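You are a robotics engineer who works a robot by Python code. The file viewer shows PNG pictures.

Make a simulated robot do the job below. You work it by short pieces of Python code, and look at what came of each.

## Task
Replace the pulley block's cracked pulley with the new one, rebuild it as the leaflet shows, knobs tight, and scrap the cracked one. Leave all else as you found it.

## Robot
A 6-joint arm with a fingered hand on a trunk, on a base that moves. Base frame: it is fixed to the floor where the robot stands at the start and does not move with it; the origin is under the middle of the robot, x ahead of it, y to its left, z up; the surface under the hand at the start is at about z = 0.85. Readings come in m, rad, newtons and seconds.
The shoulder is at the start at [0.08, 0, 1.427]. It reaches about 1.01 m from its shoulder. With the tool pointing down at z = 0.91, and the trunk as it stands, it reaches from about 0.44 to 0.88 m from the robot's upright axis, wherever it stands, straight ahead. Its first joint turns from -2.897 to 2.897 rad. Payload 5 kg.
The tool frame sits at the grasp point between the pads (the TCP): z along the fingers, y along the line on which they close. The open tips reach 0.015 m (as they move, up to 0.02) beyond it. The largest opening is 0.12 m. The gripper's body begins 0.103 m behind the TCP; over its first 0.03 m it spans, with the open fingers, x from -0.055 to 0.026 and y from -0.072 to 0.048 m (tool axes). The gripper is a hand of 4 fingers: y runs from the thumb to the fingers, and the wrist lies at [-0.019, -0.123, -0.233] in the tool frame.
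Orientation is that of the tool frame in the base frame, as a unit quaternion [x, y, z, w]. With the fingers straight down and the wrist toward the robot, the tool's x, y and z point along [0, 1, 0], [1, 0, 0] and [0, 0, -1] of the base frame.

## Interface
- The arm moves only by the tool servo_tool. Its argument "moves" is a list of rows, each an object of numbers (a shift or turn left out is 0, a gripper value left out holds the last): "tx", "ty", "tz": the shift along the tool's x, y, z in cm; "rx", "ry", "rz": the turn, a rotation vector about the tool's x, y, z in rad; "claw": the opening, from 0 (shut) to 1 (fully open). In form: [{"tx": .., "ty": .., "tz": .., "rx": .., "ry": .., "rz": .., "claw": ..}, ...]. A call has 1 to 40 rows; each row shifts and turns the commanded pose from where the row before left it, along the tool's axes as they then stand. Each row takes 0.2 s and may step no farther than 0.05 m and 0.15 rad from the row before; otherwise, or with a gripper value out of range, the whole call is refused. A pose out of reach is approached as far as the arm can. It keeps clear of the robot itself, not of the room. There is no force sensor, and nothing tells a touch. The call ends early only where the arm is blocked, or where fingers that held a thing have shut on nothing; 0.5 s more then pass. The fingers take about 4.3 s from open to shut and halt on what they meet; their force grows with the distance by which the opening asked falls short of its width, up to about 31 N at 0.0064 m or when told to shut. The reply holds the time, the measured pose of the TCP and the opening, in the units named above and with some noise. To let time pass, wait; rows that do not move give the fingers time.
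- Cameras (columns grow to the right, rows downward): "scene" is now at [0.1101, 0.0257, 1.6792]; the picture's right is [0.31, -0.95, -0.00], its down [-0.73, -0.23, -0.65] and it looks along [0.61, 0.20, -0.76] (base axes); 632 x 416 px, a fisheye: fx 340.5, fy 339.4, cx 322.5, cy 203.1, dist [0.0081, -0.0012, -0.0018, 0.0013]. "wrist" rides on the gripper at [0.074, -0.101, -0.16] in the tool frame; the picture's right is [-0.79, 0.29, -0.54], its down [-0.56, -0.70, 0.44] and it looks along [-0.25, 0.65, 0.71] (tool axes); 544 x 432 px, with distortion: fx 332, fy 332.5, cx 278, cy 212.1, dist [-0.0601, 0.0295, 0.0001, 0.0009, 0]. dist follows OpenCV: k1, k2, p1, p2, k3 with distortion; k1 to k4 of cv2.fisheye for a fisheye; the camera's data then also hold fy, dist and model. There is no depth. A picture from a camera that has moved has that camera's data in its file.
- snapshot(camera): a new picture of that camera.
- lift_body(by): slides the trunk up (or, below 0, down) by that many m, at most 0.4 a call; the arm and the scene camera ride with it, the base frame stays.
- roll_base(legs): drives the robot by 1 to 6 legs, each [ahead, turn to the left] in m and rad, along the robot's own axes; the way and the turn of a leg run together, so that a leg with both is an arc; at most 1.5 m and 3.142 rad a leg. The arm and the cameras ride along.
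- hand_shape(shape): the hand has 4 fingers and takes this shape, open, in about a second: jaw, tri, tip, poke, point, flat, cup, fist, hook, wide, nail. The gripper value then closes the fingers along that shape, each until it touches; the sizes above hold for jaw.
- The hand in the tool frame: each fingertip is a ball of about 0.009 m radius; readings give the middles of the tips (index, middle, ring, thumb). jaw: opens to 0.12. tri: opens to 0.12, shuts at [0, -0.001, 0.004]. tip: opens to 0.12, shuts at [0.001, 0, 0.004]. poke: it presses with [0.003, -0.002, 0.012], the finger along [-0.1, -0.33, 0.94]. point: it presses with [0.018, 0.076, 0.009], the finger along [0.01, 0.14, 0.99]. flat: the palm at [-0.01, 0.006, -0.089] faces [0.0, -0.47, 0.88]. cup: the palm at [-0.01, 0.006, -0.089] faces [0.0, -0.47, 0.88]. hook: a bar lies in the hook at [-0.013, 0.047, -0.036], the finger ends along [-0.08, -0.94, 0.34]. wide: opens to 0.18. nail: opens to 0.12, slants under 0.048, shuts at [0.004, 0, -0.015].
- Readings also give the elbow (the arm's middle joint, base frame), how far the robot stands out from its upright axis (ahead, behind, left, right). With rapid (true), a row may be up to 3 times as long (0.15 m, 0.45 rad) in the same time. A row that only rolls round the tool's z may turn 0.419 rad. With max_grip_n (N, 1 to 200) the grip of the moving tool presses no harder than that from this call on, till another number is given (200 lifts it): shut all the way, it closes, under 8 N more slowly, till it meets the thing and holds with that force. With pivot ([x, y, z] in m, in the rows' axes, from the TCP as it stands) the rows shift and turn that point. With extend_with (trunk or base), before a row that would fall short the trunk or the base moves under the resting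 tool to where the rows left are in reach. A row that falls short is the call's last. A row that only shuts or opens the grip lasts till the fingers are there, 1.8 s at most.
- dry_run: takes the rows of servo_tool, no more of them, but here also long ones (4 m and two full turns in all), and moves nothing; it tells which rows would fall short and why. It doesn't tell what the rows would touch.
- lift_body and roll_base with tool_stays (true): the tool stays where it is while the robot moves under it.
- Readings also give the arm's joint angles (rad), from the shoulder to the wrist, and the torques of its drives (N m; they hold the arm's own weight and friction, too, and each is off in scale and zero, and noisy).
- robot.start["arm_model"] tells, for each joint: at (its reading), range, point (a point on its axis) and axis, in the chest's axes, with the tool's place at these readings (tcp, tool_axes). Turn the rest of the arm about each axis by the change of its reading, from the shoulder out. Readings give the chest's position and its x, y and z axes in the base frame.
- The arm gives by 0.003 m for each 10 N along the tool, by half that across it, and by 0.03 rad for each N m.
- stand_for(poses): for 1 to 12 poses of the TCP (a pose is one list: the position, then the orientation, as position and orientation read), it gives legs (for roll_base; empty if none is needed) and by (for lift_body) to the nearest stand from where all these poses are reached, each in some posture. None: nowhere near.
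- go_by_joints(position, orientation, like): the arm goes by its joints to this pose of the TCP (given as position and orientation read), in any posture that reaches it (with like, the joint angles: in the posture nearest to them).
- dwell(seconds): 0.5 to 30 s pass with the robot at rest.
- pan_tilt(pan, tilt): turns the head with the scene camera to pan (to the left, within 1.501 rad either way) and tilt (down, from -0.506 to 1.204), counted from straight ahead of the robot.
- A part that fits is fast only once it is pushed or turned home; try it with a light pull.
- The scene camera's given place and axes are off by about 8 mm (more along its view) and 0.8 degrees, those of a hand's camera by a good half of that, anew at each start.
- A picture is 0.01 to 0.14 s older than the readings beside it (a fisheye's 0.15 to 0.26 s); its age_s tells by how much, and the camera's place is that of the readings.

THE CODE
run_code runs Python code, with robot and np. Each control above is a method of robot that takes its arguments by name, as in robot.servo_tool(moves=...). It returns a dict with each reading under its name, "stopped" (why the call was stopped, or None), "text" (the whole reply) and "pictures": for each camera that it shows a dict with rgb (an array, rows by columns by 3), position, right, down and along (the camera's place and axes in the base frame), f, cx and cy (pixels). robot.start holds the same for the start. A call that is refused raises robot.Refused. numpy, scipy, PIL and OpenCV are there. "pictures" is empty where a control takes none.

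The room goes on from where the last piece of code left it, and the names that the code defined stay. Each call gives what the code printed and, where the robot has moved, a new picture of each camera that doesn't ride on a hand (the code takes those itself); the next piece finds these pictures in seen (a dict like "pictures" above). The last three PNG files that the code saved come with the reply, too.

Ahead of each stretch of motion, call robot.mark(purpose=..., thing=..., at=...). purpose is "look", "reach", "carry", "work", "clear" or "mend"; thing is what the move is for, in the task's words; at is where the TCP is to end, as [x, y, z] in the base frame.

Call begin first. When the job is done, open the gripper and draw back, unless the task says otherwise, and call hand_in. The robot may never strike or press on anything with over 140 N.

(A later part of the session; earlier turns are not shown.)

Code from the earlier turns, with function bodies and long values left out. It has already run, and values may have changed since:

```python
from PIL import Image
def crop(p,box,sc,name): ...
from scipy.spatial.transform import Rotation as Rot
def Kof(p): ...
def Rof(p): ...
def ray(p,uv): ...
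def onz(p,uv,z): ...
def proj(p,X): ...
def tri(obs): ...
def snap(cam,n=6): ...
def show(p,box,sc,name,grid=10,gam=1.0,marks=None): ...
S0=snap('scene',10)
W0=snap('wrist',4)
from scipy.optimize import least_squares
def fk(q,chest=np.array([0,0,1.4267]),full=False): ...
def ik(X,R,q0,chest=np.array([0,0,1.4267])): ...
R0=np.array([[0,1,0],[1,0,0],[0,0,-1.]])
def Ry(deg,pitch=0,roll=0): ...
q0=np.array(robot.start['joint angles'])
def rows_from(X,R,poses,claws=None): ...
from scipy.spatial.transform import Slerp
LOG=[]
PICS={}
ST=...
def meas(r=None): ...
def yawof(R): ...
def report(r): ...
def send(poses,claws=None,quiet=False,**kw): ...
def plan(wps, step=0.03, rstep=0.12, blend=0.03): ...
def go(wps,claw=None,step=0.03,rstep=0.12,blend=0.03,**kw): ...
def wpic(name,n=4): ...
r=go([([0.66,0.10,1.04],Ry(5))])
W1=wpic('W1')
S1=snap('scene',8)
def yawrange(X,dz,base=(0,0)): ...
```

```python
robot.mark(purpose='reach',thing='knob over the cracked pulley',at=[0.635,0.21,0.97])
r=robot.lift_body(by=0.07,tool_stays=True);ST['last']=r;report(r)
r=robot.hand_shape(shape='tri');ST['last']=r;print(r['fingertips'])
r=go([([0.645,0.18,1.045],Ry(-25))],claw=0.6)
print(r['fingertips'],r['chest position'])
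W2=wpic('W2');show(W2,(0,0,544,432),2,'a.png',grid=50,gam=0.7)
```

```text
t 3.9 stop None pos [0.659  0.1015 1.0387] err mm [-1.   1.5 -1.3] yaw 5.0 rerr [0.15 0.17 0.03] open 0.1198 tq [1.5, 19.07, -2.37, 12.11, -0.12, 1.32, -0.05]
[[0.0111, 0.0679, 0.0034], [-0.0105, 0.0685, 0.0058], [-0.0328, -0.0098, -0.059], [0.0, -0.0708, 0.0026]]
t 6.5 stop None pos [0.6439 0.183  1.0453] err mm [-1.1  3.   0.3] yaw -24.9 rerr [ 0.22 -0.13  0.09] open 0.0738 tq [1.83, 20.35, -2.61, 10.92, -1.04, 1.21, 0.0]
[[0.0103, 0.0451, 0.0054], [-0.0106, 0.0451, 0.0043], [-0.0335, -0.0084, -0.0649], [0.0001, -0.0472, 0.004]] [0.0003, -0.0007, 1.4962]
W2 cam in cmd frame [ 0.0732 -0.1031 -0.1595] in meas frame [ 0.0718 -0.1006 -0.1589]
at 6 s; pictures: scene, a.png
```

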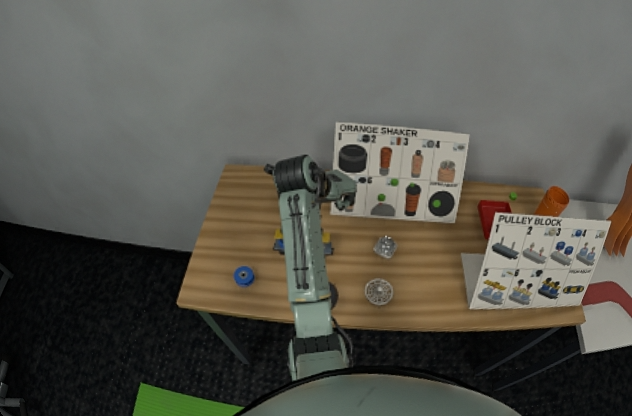

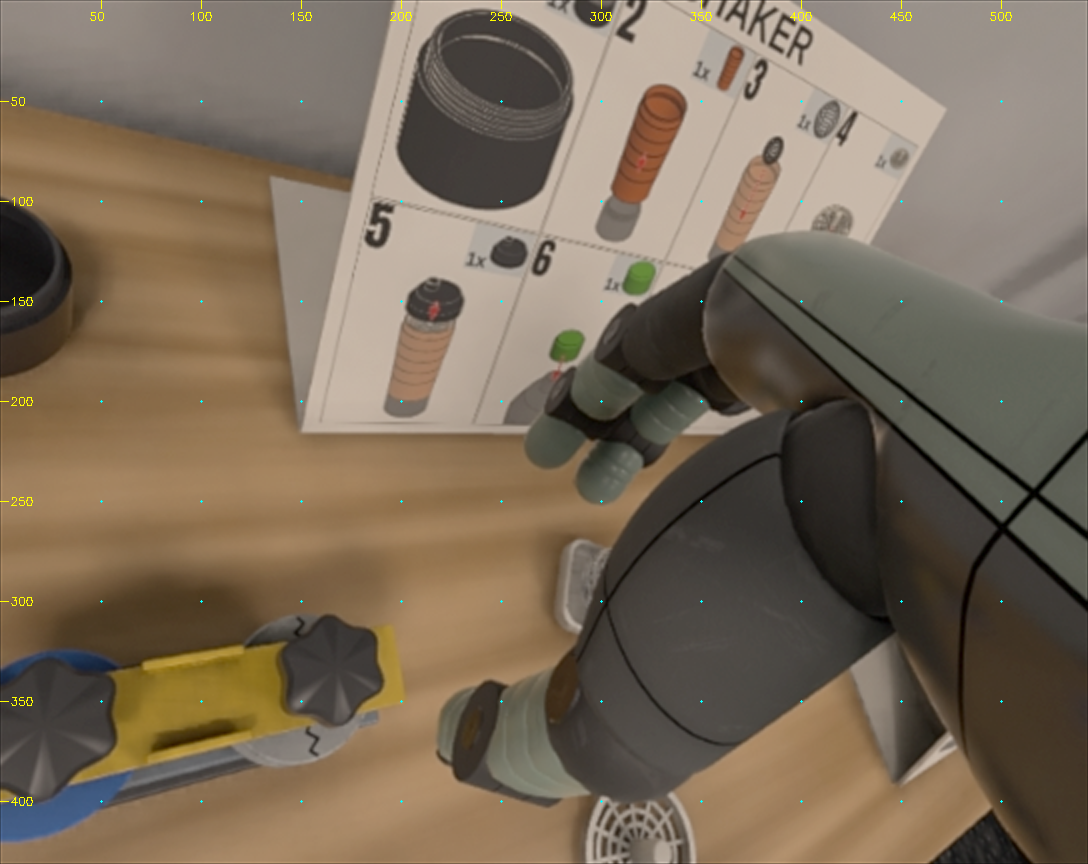

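```python
show(W2,(105,295,215,390),9,'a.png',gam=0.6)
show(W2,(0,310,125,425),8,'b.png',gam=0.6)
print(tri([(W2,(165,333)),(W1,(51,253))]))
print(tri([(W2,(196,312)),(W1,(109.5,268.3))]))
print(tri([(W2,(201,350)),(W1,(89,307.5))]))
print(tri([(W2,(150,215)),(W1,(146,191))]))
print(tri([(W2,(472.5,54.5)),(W0,(437,83))]))
for n in ['W1','W2']:
    p=PICS[n];print(p['cmd'][1].T@Rof(p));print(p['position'])
print(R0.T@Rof(W0))
for X,R,r in LOG:
    x,rr=fk(r['joint angles'],np.zeros(3));C=np.array(r['chest axes']).T
    print(X,r['position'],C@x+r['chest position'])
X,R=W2['tcp'];show(W2,(200,180,340,400),5,'c.png',gam=0.6,marks=proj(W2,W2['tips']@R.T+X))
```

```text
(array([0.6252, 0.2223, 0.9543]), [array([-0.8,  2.3]), array([ 2.4, -1.6])])
(array([0.6482, 0.19  , 0.9274]), [array([-0.6,  1.8]), array([ 1.7, -1.3])])
(array([0.6181, 0.1826, 0.9225]), [array([-0.6,  2.1]), array([ 2.1, -1.7])])
(array([0.7693, 0.2241, 0.8569]), [array([-0.8,  1.6]), array([ 1.4, -1.1])])
(array([ 1.0103, -0.1568,  1.1171]), [array([0., 0.]), array([-0.,  0.])])
[[-0.7912 -0.5582 -0.2498]
 [ 0.2891 -0.7014  0.6515]
 [-0.5389  0.4432  0.7163]]
[0.5513 0.166  1.1997]
[[-0.7909 -0.5587 -0.2501]
 [ 0.289  -0.701   0.652 ]
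 [-0.5395  0.4433  0.7158]]
[0.5825 0.2899 1.2045]
[[-0.7905 -0.5578 -0.253 ]
 [ 0.2866 -0.7019  0.6521]
 [-0.5413  0.443   0.7147]]
[0.66 0.1  1.04] [0.6592, 0.101, 1.0392] [0.6594 0.1023 1.0394]
[0.645 0.18  1.045] [0.6439, 0.183, 1.0453] [0.644  0.1823 1.0454]
at 6 s; pictures: a.png, b.png, c.png
```

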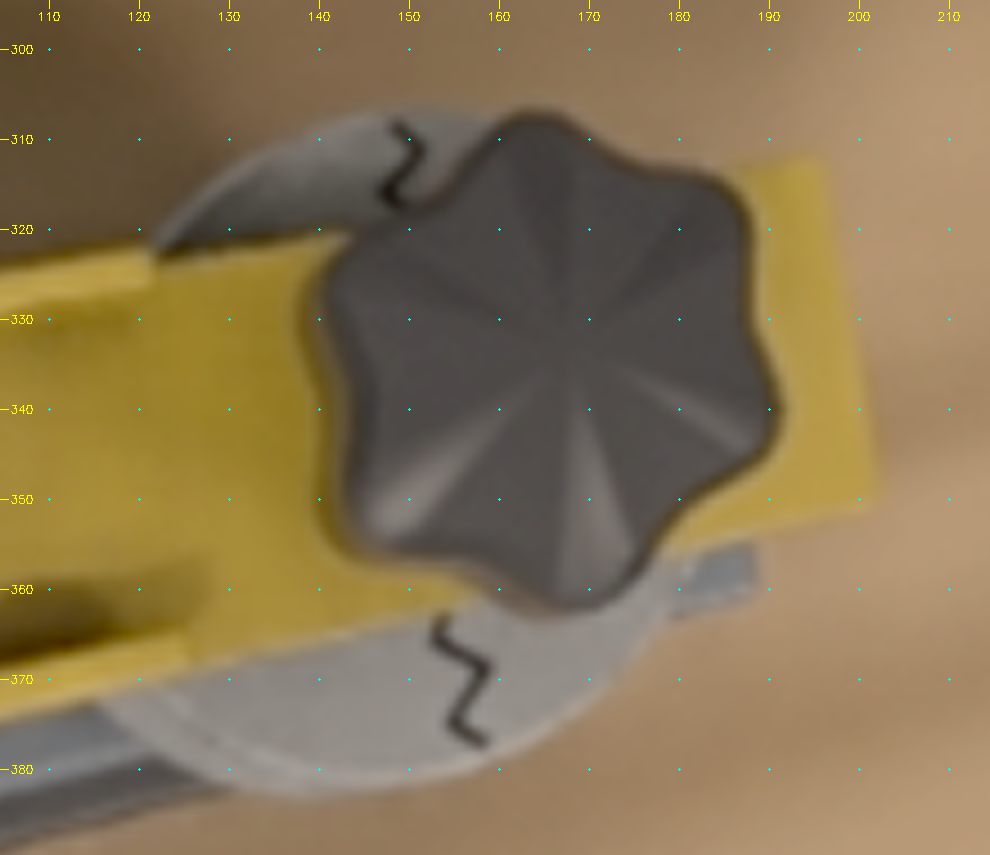

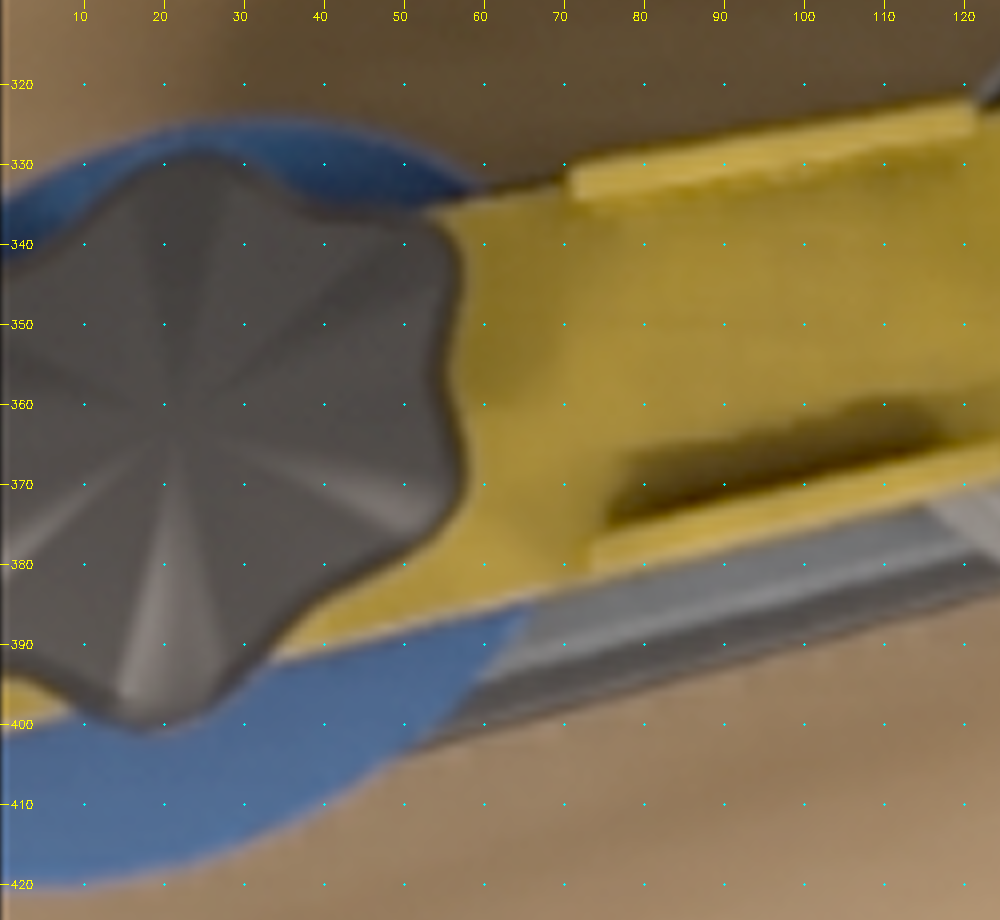

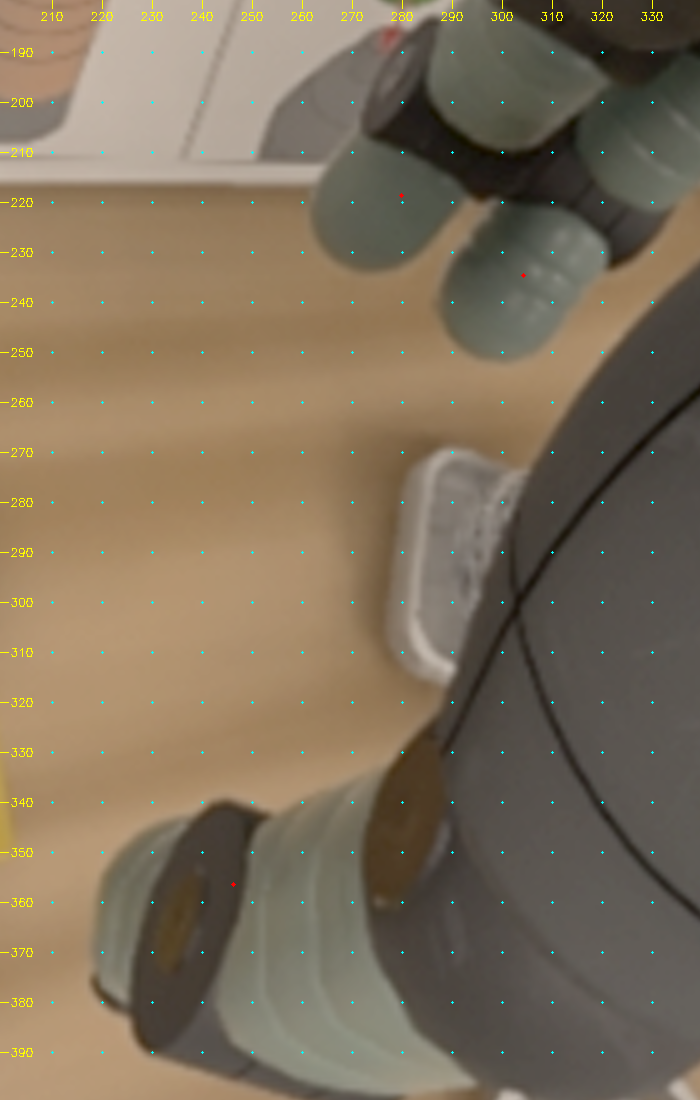

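```python
c=onz(W2,(166.5,333.5),0.954)
for uv in [(164.5,307.3),(186.5,316),(190.5,343),(170,361.5),(146,354),(141.5,324.5)]:
    d=onz(W2,uv,0.953)-c;print(np.linalg.norm(d[:2]),np.degrees(np.arctan2(d[1],d[0])))
c2=onz(W2,(21,363),0.954);print(c,c2)
for uv in [(23,329),(55,339),(55,376),(19,400)]:
    d=onz(W2,uv,0.953)-c2;print(np.linalg.norm(d[:2]),np.degrees(np.arctan2(d[1],d[0])))
r=go([([0.629,0.218,1.005],Ry(-70))])
W3=wpic('W3');show(W3,(0,0,544,432),2,'a.png',grid=50,gam=0.7)
print(r['text'])
```

```text
0.019003589644590542 8.206876846281865
0.019755833639272944 -46.9930843032687
0.019476860931839438 -107.88886135248394
0.01911098939242111 -167.26547830919597
0.018739366704168064 137.41095590776638
0.018671685878522484 72.46625282211589
[0.6266 0.2206 0.954 ] [0.6074 0.3029 0.954 ]
0.019145841988543705 11.064261195353977
0.019470953288380846 -45.8410653584394
0.01967974804378268 -111.42528214198734
0.019076119951492252 -168.69788212259078
t 8.4 stop None pos [0.6265 0.2201 1.0051] err mm [-2.5  2.1  0.1] yaw -70.3 rerr [-0.25  0.07 -0.3 ] open 0.0738 tq [2.04, 23.43, -2.52, 10.69, -1.32, 0.03, -0.05]
W3 cam in cmd frame [ 0.0734 -0.102  -0.1596] in meas frame [ 0.0741 -0.099  -0.1601]
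clock: 8.4
position: [0.6265, 0.2201, 1.0051]
orientation: [0.985, 0.171, -0.001, 0.002]
opening: 0.0738
shape: tri
fingertips: [[0.0103, 0.0451, 0.0054], [-0.0106, 0.0451, 0.0043], [-0.0335, -0.0084, -0.0649], [0.0001, -0.0472, 0.004]]
joint angles: [-0.595, 0.571, 0.0, 1.3, -0.686, -1.958, 1.583]
joint torques: [2.04, 23.43, -2.52, 10.69, -1.32, 0.03, -0.05]
elbow: [0.2893, 0.1428, 1.1729]
joints allow a turn about the tool's z of: [0.0, -4.189]
trunk travel left (down, up): [-0.776, 0.064]
robot x, y, heading: [-0.0006, 0.0014, -0.001]
stands out: [0.675, 0.296, 0.394, 0.338]
chest position: [0.0002, -0.0005, 1.4962]
chest axes: [[1.0, 0.0, 0.0], [0.0, 1.0, -0.0002], [0.0, 0.0002, 1.0]]
head pan, tilt: [0.312, 0.869]
at 8 s; pictures: scene, a.png
```

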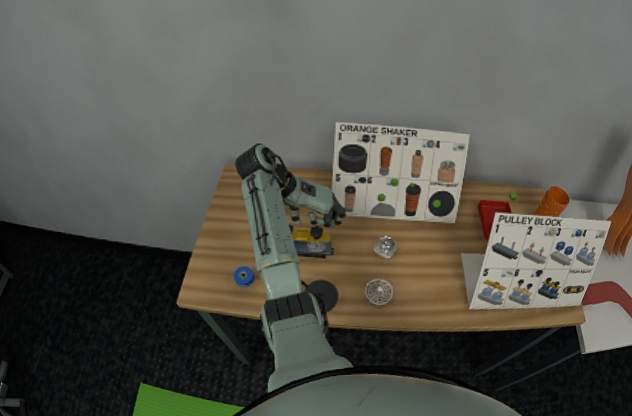

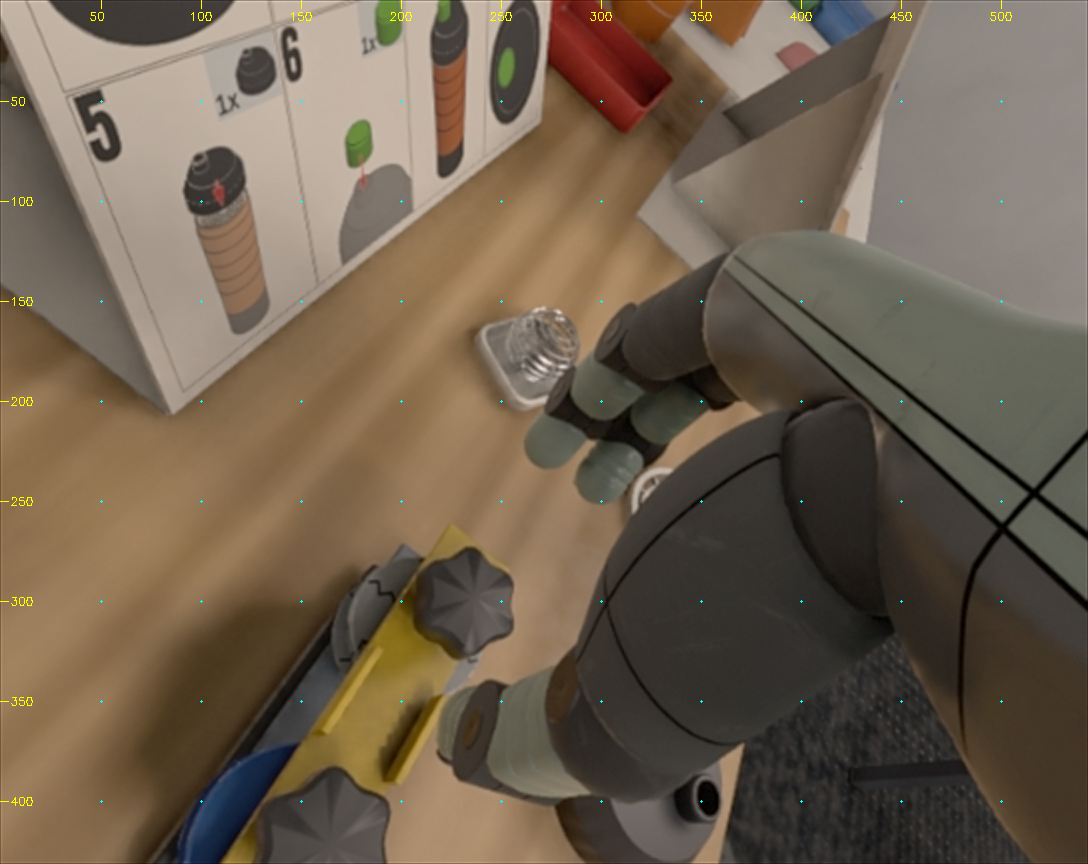

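```python
show(W3,(155,250,270,350),9,'a.png',gam=0.6)
show(W3,(100,335,230,432),8,'b.png',gam=0.6)
def tiles(items,name,h=10,sc=12,cols=4,gam=0.7,grid=5):
    ims=[]
    for p,uv in items:
        u,v=int(round(uv[0])),int(round(uv[1]))
        show(p,(u-h,v-h,u+h,v+h),sc,'/tmp/t.bmp',grid=grid,gam=gam,marks=[uv]);ims.append(np.array(Image.open('/tmp/t.bmp')))
    while len(ims)%cols: ims.append(ims[0]*0)
    Image.fromarray(np.vstack([np.hstack(ims[i:i+cols]) for i in range(0,len(ims),cols)])).save(name)
tiles([(W1,(146,191)),(W2,(150,215.5)),(W3,(86,207)),(W0,(293,274)),(W3,(270,61)),(W0,(437,83)),(W2,(472.5,54.5)),(W1,(403,401)),(W3,(318,107)),(W1,(156,190)),(W2,(160,211)),(W3,(91,195)),(W0,(62,175)),(W1,(232,228)),(W2,(236,211)),(W3,(158,141))],'c.png')
```

```text
at 8 s; pictures: a.png, b.png, c.png
```

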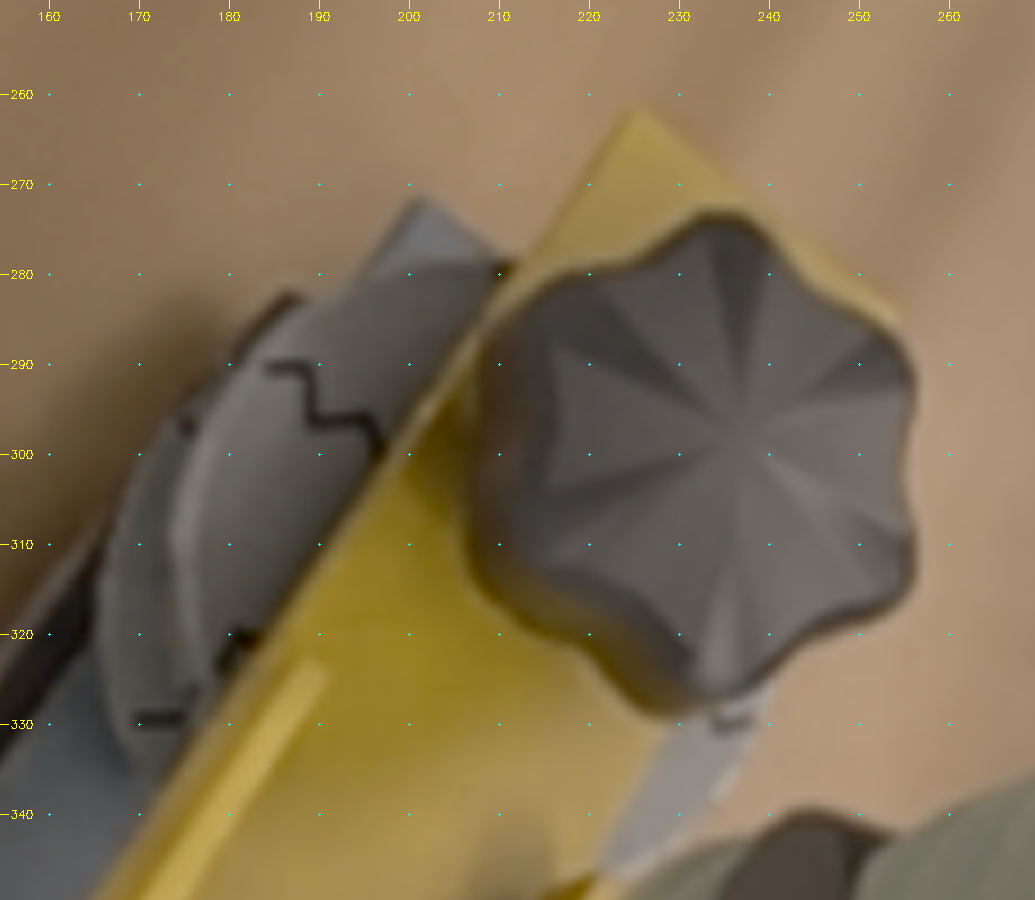

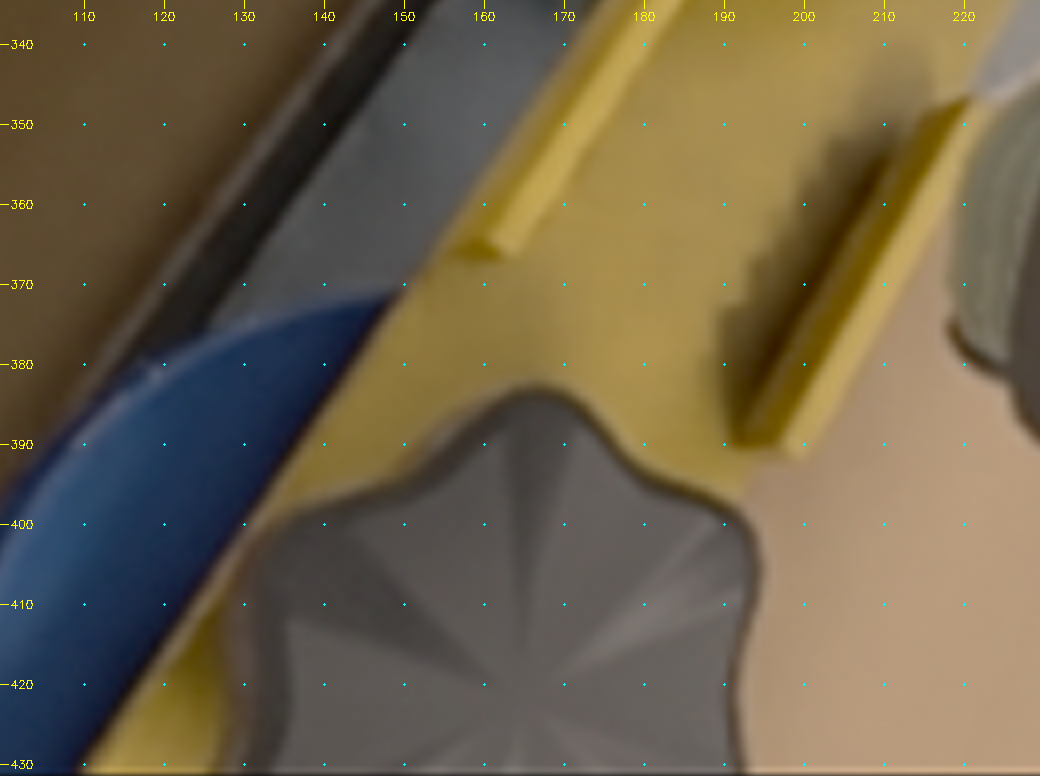

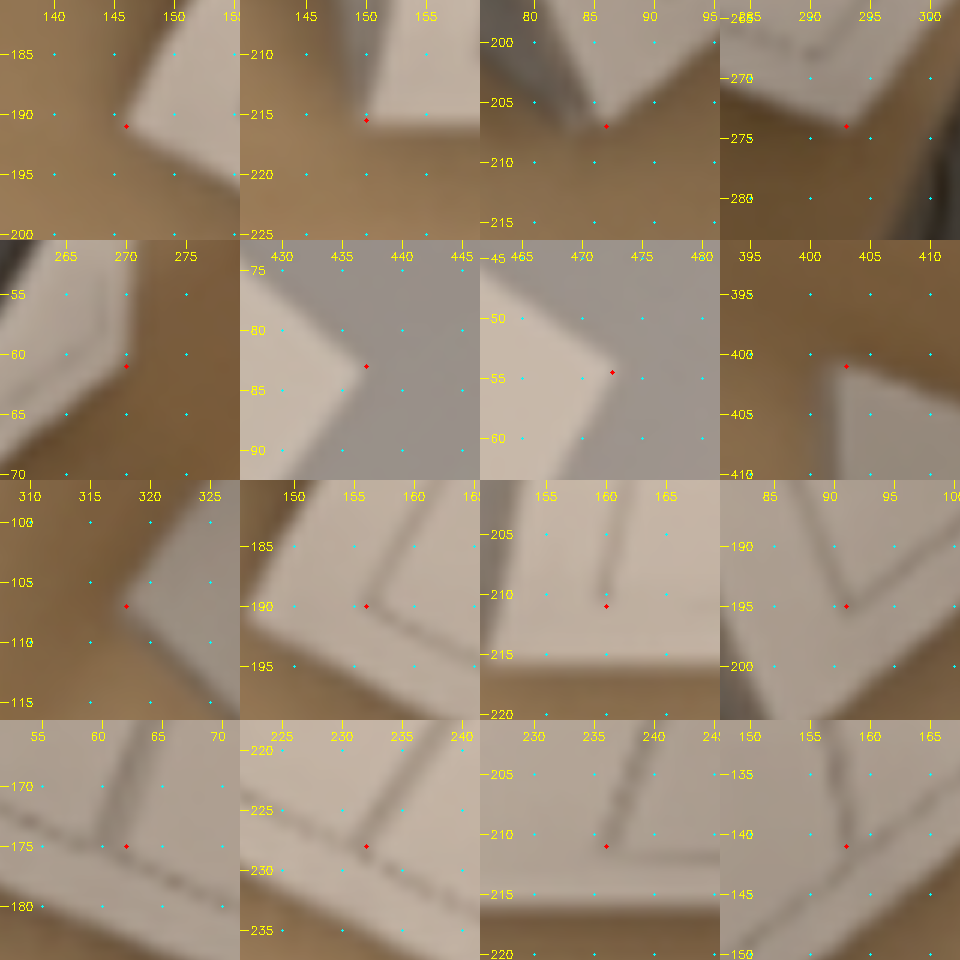

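```python
W0['tcp']=meas(robot.start);W0['cmd']=W0['tcp'];PICS['W0']=W0
def orth(M):
    u,s,vt=np.linalg.svd(M);return u@vt
def nominal():
    Rm=orth(np.mean([p['tcp'][1].T@Rof(p) for p in PICS.values()],0))
    ts=np.array([(orth(Rof(p))@Rm.T).T@(p['position']-p['tcp'][0]) for p in PICS.values()])
    return Rm,ts.mean(0),ts.std(0)
print(nominal())
Rm=orth(np.array([[-0.79,0.29,-0.54],[-0.56,-0.70,0.44],[-0.25,0.65,0.71]]).T);tm=np.array([0.074,-0.101,-0.16]);print(Rm)
Rm=orth(Rm+nominal()[0])
def toolof(p):
    R=orth(Rof(p))@Rm.T;return p['position']-R@tm,R
OBS={
'lBL':{'W1':(145.7,191.2),'W2':(150.2,215.9),'W3':(86,207.2)},
'lBR':{'W0':(293.2,274.2),'W3':(270.2,61)},
'lTR':{'W0':(437.2,83.3),'W2':(473.2,54)},
'st':{'W1':(402.2,400.6),'W3':(317.6,106.8)},
'l1':{'W1':(156,190),'W2':(159.8,211.2),'W3':(91.3,195.5)},
'l2':{'W0':(60,175.3),'W1':(231.2,228.4),'W2':(235.9,211.9),'W3':(158.3,141.8)},
'kR':{'W1':(51.8,253),'W2':(167.2,333.3),'W3':(236.2,298.7)},
'kL':{'W2':(21.3,362.7),'W3':(165.3,422)},
'pFR':{'W1':(109.7,268.3),'W2':(195.8,311.6),'W3':(226,260.8)},
'pNR':{'W1':(89,307.3),'W2':(202.2,350.6)},
'tabFR':{'W1':(23,231),'W2':(121.7,326.2),'W3':(191.3,324.3)},
'tabFL':{'W2':(71,334.8),'W3':(163.3,366.7)},
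'tabNL':{'W2':(73.3,381.3),'W3':(199.8,392.2)},
'cr1':{'W1':(34.2,295.8),'W2':(152.8,365.3)},
'cr2':{'W1':(37.6,301.6),'W2':(158.7,369)},
'cr3':{'W1':(28.7,305.2),'W2':(154.7,374.8)},
'cr4':{'W2':(151.3,311.2),'W3':(188.7,290.5)},
'cr5':{'W2':(147.3,316),'W3':(189.2,296.3)},
}
TIPS=[(np.array([0.0103,0.0451,0.0054]),(274.4,221.3)),(np.array([-0.0106,0.0451,0.0043]),(300.1,239.2))]
CAL=np.zeros(6)
def cal(p,c=None,e=None):
    c=CAL if c is None else c
    X,R=toolof(p)
    if e is not None: X=X+e[:3];R=Rot.from_rotvec(e[3:]).as_matrix()@R
    q=dict(p);Rc=R@Rot.from_rotvec(c[3:]).as_matrix()@Rm
    q['position']=X+R@(tm+c[:3]);q['right'],q['down'],q['along']=Rc.T;q['tool']=(X,R)
    return q
def BA(usetips=True,sp=0.0003,sr=0.0007,verbose=True):
    names=list(OBS);pn=sorted({k for o in OBS.values() for k in o})
    X0=np.array([tri([(cal(PICS[k]),uv) for k,uv in OBS[n].items()])[0] for n in names])
    def f(v):
        c=v[:6];E=v[6:6+6*len(pn)].reshape(-1,6);X=v[6+6*len(pn):].reshape(-1,3)
        out=[]
        for k,e in zip(pn,E):
            q=cal(PICS[k],c,e);ii=[i for i,n in enumerate(names) if k in OBS[n]]
            out.append(((proj(q,X[ii]).reshape(-1,2)-np.array([OBS[names[i]][k] for i in ii]))/0.4).ravel())
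        out+= [c[:3]/0.004,c[3:]/0.007,(E[:,:3]/sp).ravel(),(E[:,3:]/sr).ravel()]
        if usetips:
            q=cal(W2,c);Xt,Rt=q['tool']
            for t,uv in TIPS: out.append((proj(q,Xt+Rt@t)-uv)/0.8)
        return np.concatenate(out)
    s=least_squares(f,np.r_[CAL,np.zeros(6*len(pn)),X0.ravel()],x_scale=0.001,loss='soft_l1',f_scale=2)
    sd=np.sqrt(np.diag(np.linalg.inv(s.jac.T@s.jac)))
    print('cal',s.x[:6]*1000,'sd',sd[:6]*1000,'rms',np.sqrt(np.mean(s.fun**2)),'tips',s.fun[-4:])
    X=s.x[6+6*len(pn):].reshape(-1,3)
    if verbose:
        for k,e in zip(pn,s.x[6:6+6*len(pn)].reshape(-1,6)): print(k,(e*1000).round(2))
        for n,x,d in zip(names,X,sd[6+6*len(pn):].reshape(-1,3)): print(n,x,(d*1000).round(1))
    return s.x[:6],dict(zip(names,X))
c,PT=BA(False,verbose=False);print(PT['kR'],PT['kL'],PT['lBL'])
CAL,PT=BA(True)
for k in ['W0','W1','W2','W3']: print(k,toolof(PICS[k])[0]-PICS[k]['cmd'][0],PICS[k]['tcp'][0]-PICS[k]['cmd'][0])
```

```text
(array([[-0.7902, -0.5587, -0.2519],
       [ 0.2879, -0.7012,  0.6522],
       [-0.5411,  0.4428,  0.7149]]), array([ 0.0737, -0.1009, -0.1596]), array([0.0014, 0.0013, 0.0005]))
[[-0.7892 -0.5604 -0.2511]
 [ 0.2898 -0.7004  0.6523]
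 [-0.5414  0.442   0.7152]]
cal [-5.2584  3.7077  0.1593  3.3571 -8.8037 -4.1842] sd [0.945  1.2776 4.0009 2.6147 2.3618 3.2753] rms 0.5744786371008342 tips [-0.2285 -0.0197  0.2865  0.4738]
[0.6265 0.2142 0.9557] [0.6071 0.296  0.9547] [0.7694 0.2165 0.8565]
cal [-4.9694  5.341   1.0755  3.8287 -8.8342 -5.6943] sd [0.9109 1.0352 1.0037 2.6355 2.3551 3.2319] rms 0.6211611672214885 tips [ 0.2215  0.26   -1.0214 -1.6713]
W0 [-0.11  0.14  0.05  0.12  0.04  0.13]
W1 [ 0.25 -1.15 -0.03 -0.34 -0.17 -0.41]
W2 [ 0.09  0.58 -0.06  0.32 -0.01 -0.17]
W3 [-0.22 -0.02  0.03 -0.01  0.13  0.46]
lBL [0.7696 0.2163 0.8577] [0.7 0.6 1.7]
lBR [ 0.8628 -0.1899  0.8606] [1.6 1.5 2.3]
lTR [ 1.0131 -0.1595  1.1168] [2.6 1.3 1.8]
st [ 0.7499 -0.216   0.8599] [1.7 3.3 2.8]
l1 [0.775  0.2081 0.8639] [0.7 0.6 1.7]
l2 [0.7989 0.1108 0.8628] [0.6 0.6 1.3]
kR [0.6277 0.2138 0.9563] [0.5 0.6 1. ]
kL [0.6083 0.295  0.9555] [0.7 0.8 1.3]
pFR [0.6512 0.1825 0.9276] [0.5 0.6 1.1]
pNR [0.6204 0.175  0.9261] [0.6 0.7 1.5]
tabFR [0.6344 0.2419 0.9369] [0.5 0.7 1.1]
tabFL [0.6275 0.2725 0.9353] [0.6 0.7 1.5]
tabNL [0.599  0.2657 0.935 ] [0.7 0.8 1.4]
cr1 [0.6103 0.2101 0.9109] [0.6 0.7 1.5]
cr2 [0.6079 0.2054 0.912 ] [0.6 0.7 1.5]
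cr3 [0.6034 0.2081 0.9114] [0.6 0.7 1.5]
cr4 [0.6526 0.2158 0.9111] [0.5 0.8 1.8]
cr5 [0.6487 0.2183 0.9102] [0.5 0.8 1.8]
W0 [-0.0011  0.0005 -0.0006] [0. 0. 0.]
W1 [-0.0018  0.0015 -0.0006] [-0.0008  0.001  -0.0008]
W2 [-0.0022  0.0005 -0.0007] [-0.0011  0.003   0.0003]
W3 [-0.0014  0.0003  0.0001] [-0.0025  0.0021  0.0001]
at 8 s; pictures: none, as the robot has not moved
```

```python
def now():
    p=robot.snapshot(camera='wrist')['pictures']['wrist'];return toolof(p)
def sync():
    X,R=now();print('sync mm',((X-ST['X'])*1000).round(1),'deg',np.degrees(Rot.from_matrix(R@ST['R'].T).as_rotvec()).round(2));ST['X'],ST['R']=X,R
def dev(tag=''):
    X,R=now();r=ST['last'];t=np.array(r['fingertips'])*1000
    print(tag,'t',r['clock'],'X',X,'yaw %.1f'%yawof(R),'dev mm',((X-ST['X'])*1000).round(1),'deg',np.degrees(Rot.from_matrix(R@ST['R'].T).as_rotvec()).round(2),'open',r['opening'],'\n    tips',t[[0,1,3]].round(1).tolist(),'tq',r['joint torques'],r['stopped'] or '')
    return X,R
def wpic(name,n=4):
    p=snap('wrist',n);p['tcp']=meas();p['cmd']=(ST['X'].copy(),ST['R'].copy());p['tips']=np.array(ST['last']['fingertips']);PICS[name]=p
    return cal(p)
def at(c,z,yaw,off=(0,-0.001,0)):
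    R=Ry(yaw);return np.array([c[0],c[1],z])-R@np.array(off),R
def circ(c,r,z,n=36):
    a=np.linspace(0,2*np.pi,n,endpoint=False);return np.c_[c[0]+r*np.cos(a),c[1]+r*np.sin(a),np.full(n,z)]
def star(c,z,ph,n=72,r0=0.0178,am=0.0015):
    a=np.linspace(0,2*np.pi,n,endpoint=False);r=r0+am*np.cos(6*(a-np.radians(ph)));return np.c_[c[0]+r*np.cos(a),c[1]+r*np.sin(a),np.full(n,z)]
sync()
KR=np.array([0.6273,0.2140]);KL=np.array([0.6079,0.2954])
robot.mark(purpose='reach',thing='knob over the cracked pulley',at=[0.627,0.214,0.9545])
go([at(KR,0.975,-78.5),at(KR,0.9545,-78.5)],claw=0.45,step=0.012,blend=0.01,quiet=True);dev()
p=wpic('W4');show(p,(190,210,340,350),7,'a.png',gam=0.6,marks=proj(p,np.r_[star(KR,0.956,11.5),[[*KR,0.956]]]))
show(p,(0,0,544,432),2,'b.png',grid=50,gam=0.7)
```

```text
sync mm [-1.4  0.3  0.1] deg [-0.26 -0.08 -0.33]
 t 10.1 X [0.6265 0.2145 0.9534] yaw -78.0 dev mm [-1.   1.4 -1.1] deg [0.18 0.07 0.48] open 0.0527 
    tips [[11.0, 36.3, 5.6], [-10.6, 36.4, 4.6], [0.3, -35.9, 3.9]] tq [1.43, 23.93, -2.69, 11.0, -1.43, -0.19, -0.11]
at 10 s; pictures: scene, a.png, b.png
```

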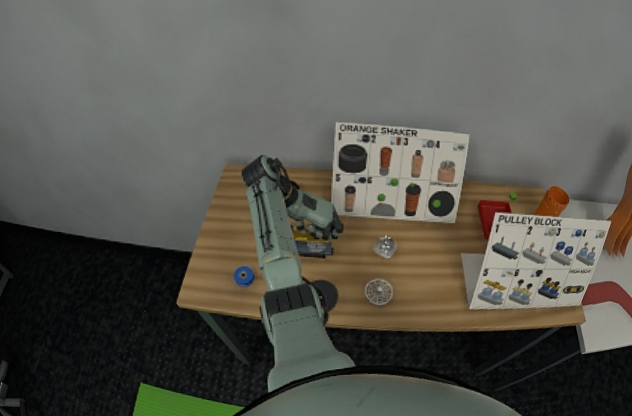

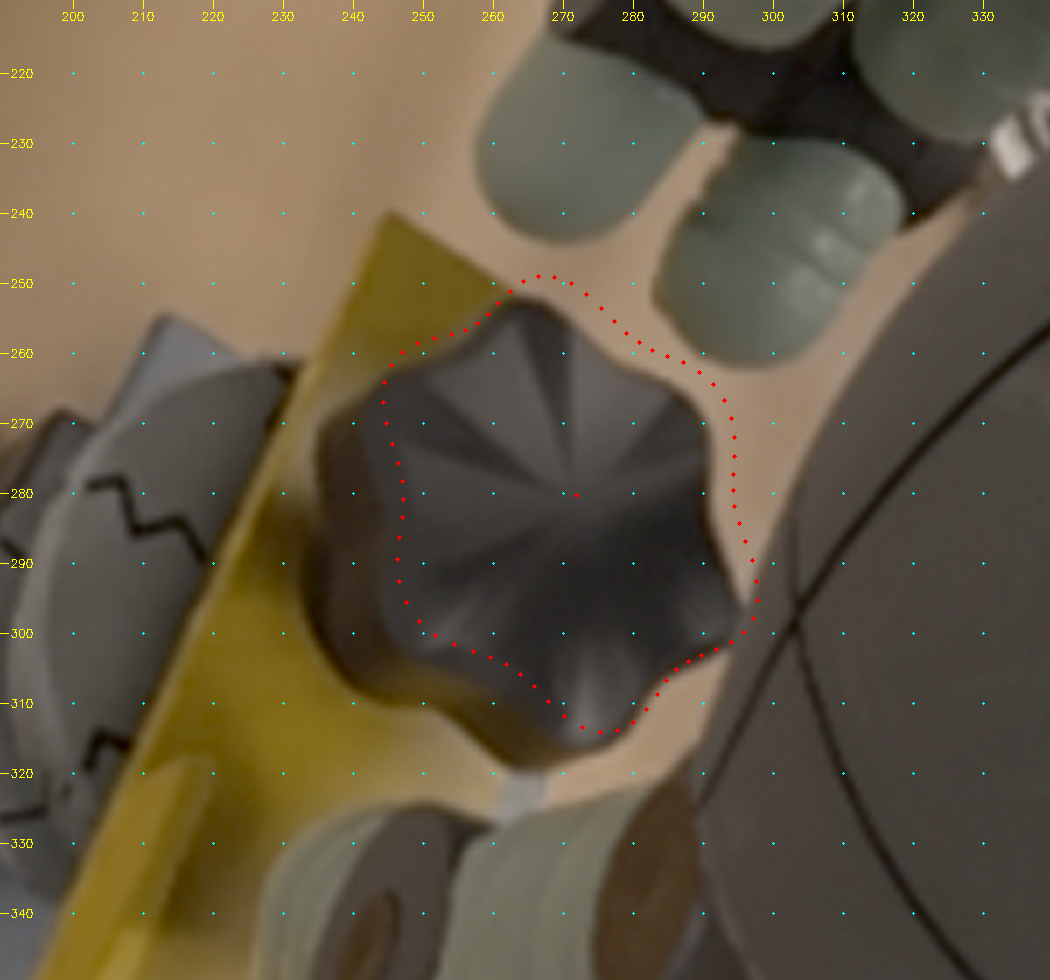

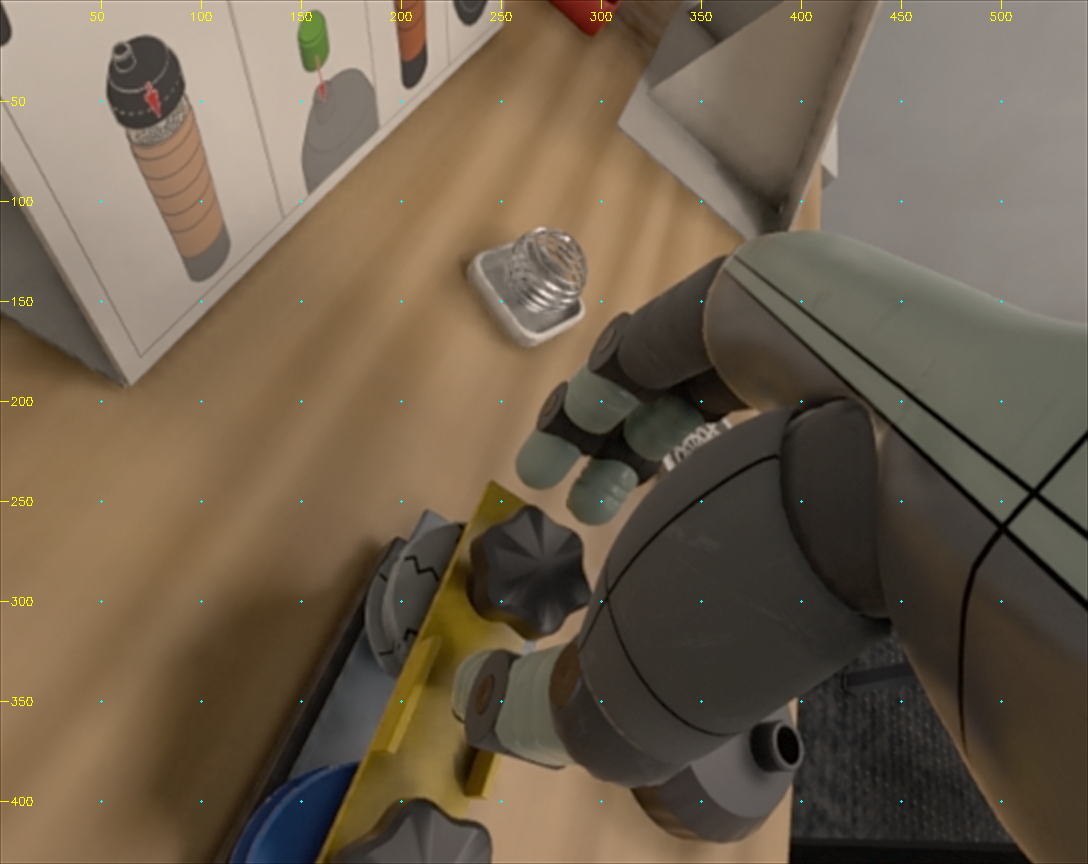

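```python
ST['X']=ST['X']+np.array([-0.0004,0.0006,-0.0007]);ST['R']=Rot.from_rotvec(np.radians([0.2,0.07,0.33])).as_matrix()@ST['R']
def grip(claw,n=1,**kw):
    return send([(ST['X'],ST['R'])]*n,[claw]*n,quiet=True,**kw)
def turn(c,z0,z1,y0,y1,off=(0,-0.0005,0),stepdeg=15,claw=None,**kw):
    n=int(np.ceil(abs(y1-y0)/stepdeg));w=np.r_[0.5,np.ones(n-1),0.5];s=np.cumsum(w)/w.sum()
    ps=[at(c,z0+(z1-z0)*t,y0+(y1-y0)*t,off) for t in s]
    return send(ps,None if claw is None else [claw]*len(ps),quiet=True,**kw)
robot.mark(purpose='work',thing='unscrew the knob over the cracked pulley',at=[0.627,0.214,0.955])
grip(0.0,max_grip_n=30);dev('closed')
p=wpic('W5');show(p,(190,210,340,350),7,'a.png',gam=0.6,marks=proj(p,np.r_[star(KR,0.954,11.5),[[*KR,0.956]]]))
turn(KR,0.954,0.9542,-78.5,-48.5,stepdeg=7.5);dev('30')
p=wpic('W6');show(p,(100,200,360,400),4,'b.png',gam=0.6,grid=20,marks=proj(p,np.r_[star(KR,0.954,41.5),[[*KR,0.956]],[PT[k] for k in ['pFR','pNR','tabFR','tabFL','tabNL','kL']]]))
```

```text
closed t 11.8 X [0.6267 0.2149 0.9523] yaw -77.9 dev mm [-0.4  1.3 -1.5] deg [-0.17  0.11  0.24] open 0.0274 
    tips [[10.5, 23.2, 4.2], [-11.6, 21.8, 4.1], [0.4, -23.7, 3.0]] tq [2.82, 24.47, -2.49, 10.82, -1.87, -0.3, -0.02] 
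30 t 13.3 X [0.6278 0.2146 0.9527] yaw -48.8 dev mm [ 0.1  1.  -1.5] deg [-0.25  0.1  -0.26] open 0.0258 
    tips [[10.5, 23.2, 4.2], [-11.7, 21.7, 3.6], [0.4, -23.7, 3.0]] tq [2.51, 22.5, -2.64, 12.0, -2.22, 0.67, 0.02]
at 13 s; pictures: scene, a.png, b.png
```

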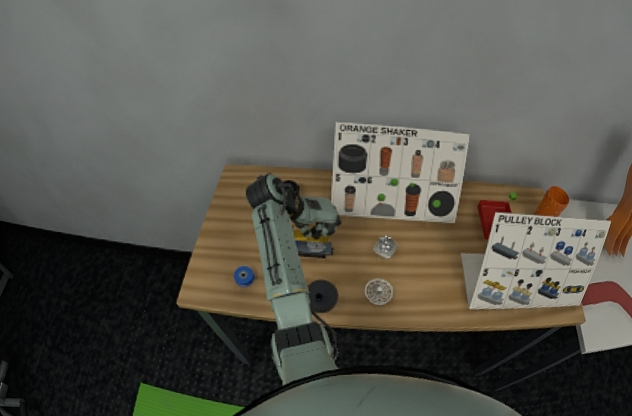

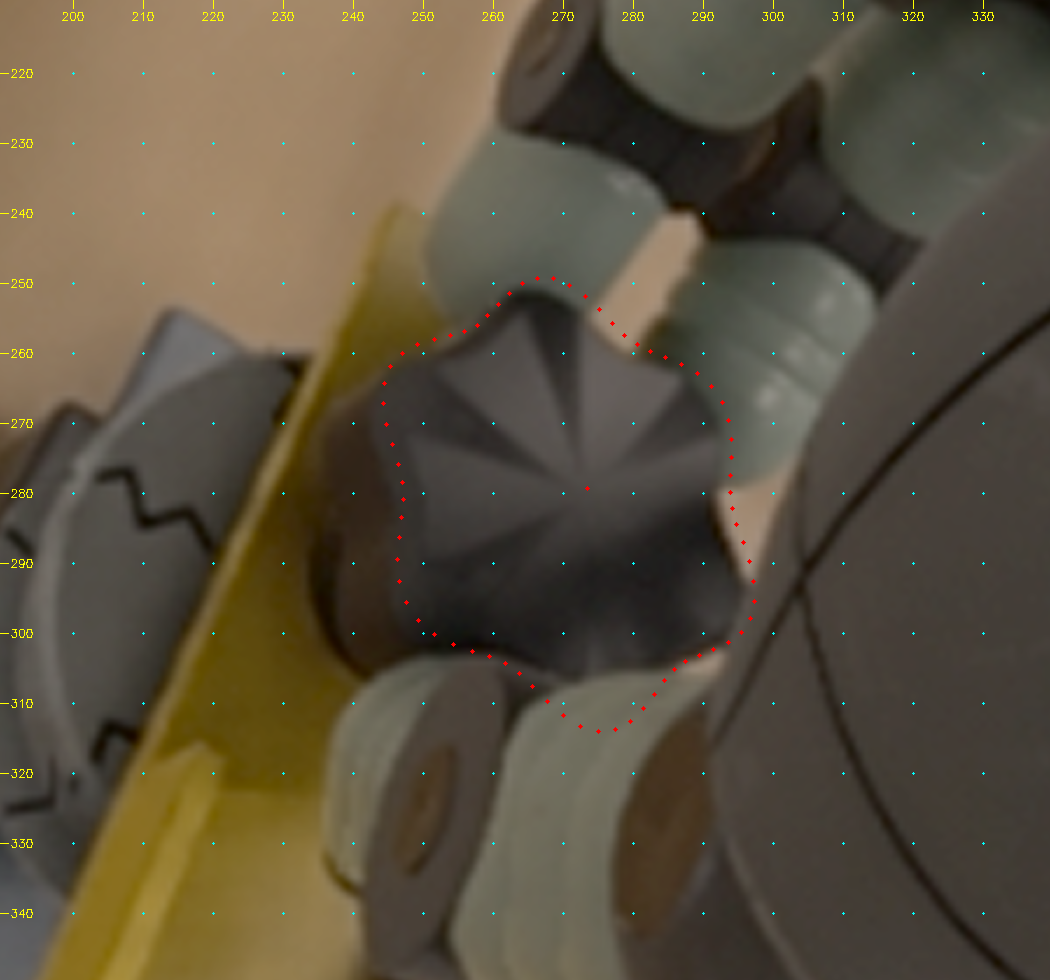

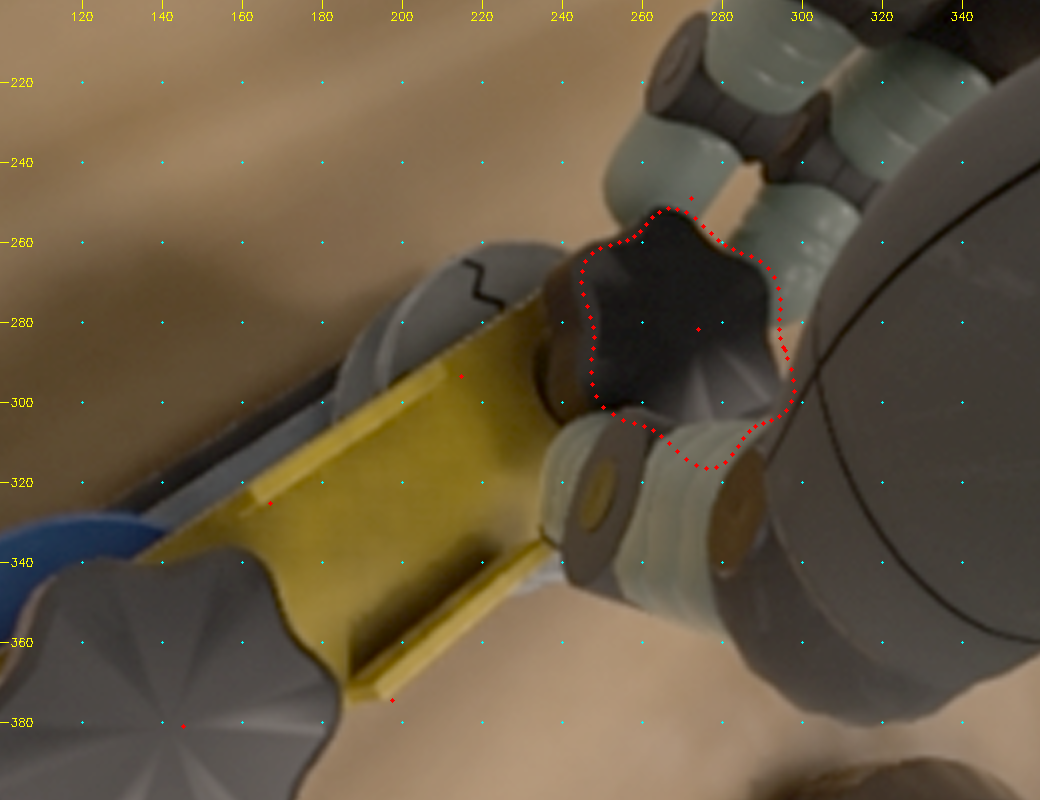

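```python
turn(KR,0.9542,0.9552,-48.5,101.5);dev('180')
p=wpic('W7');show(p,(0,0,544,432),2,'a.png',grid=50,gam=0.7)
show(p,(150,180,360,380),5,'b.png',gam=0.6,grid=10,marks=proj(p,np.r_[star(KR,0.954,11.5),[[*KR,0.956]],[PT[k] for k in ['pFR','pNR','tabFR','tabFL','tabNL','kL']]]))
```

```text
180 t 16.1 X [0.6293 0.2145 0.9528] yaw 101.4 dev mm [ 2.1 -0.  -2.4] deg [ 0.37 -0.07 -0.12] open 0.0256 
    tips [[12.0, 22.7, 5.1], [-11.7, 21.7, 3.6], [-1.0, -23.9, 3.2]] tq [0.2, 24.96, -2.49, 11.06, 1.92, -0.35, 0.07]
at 16 s; pictures: scene, a.png, b.png
```

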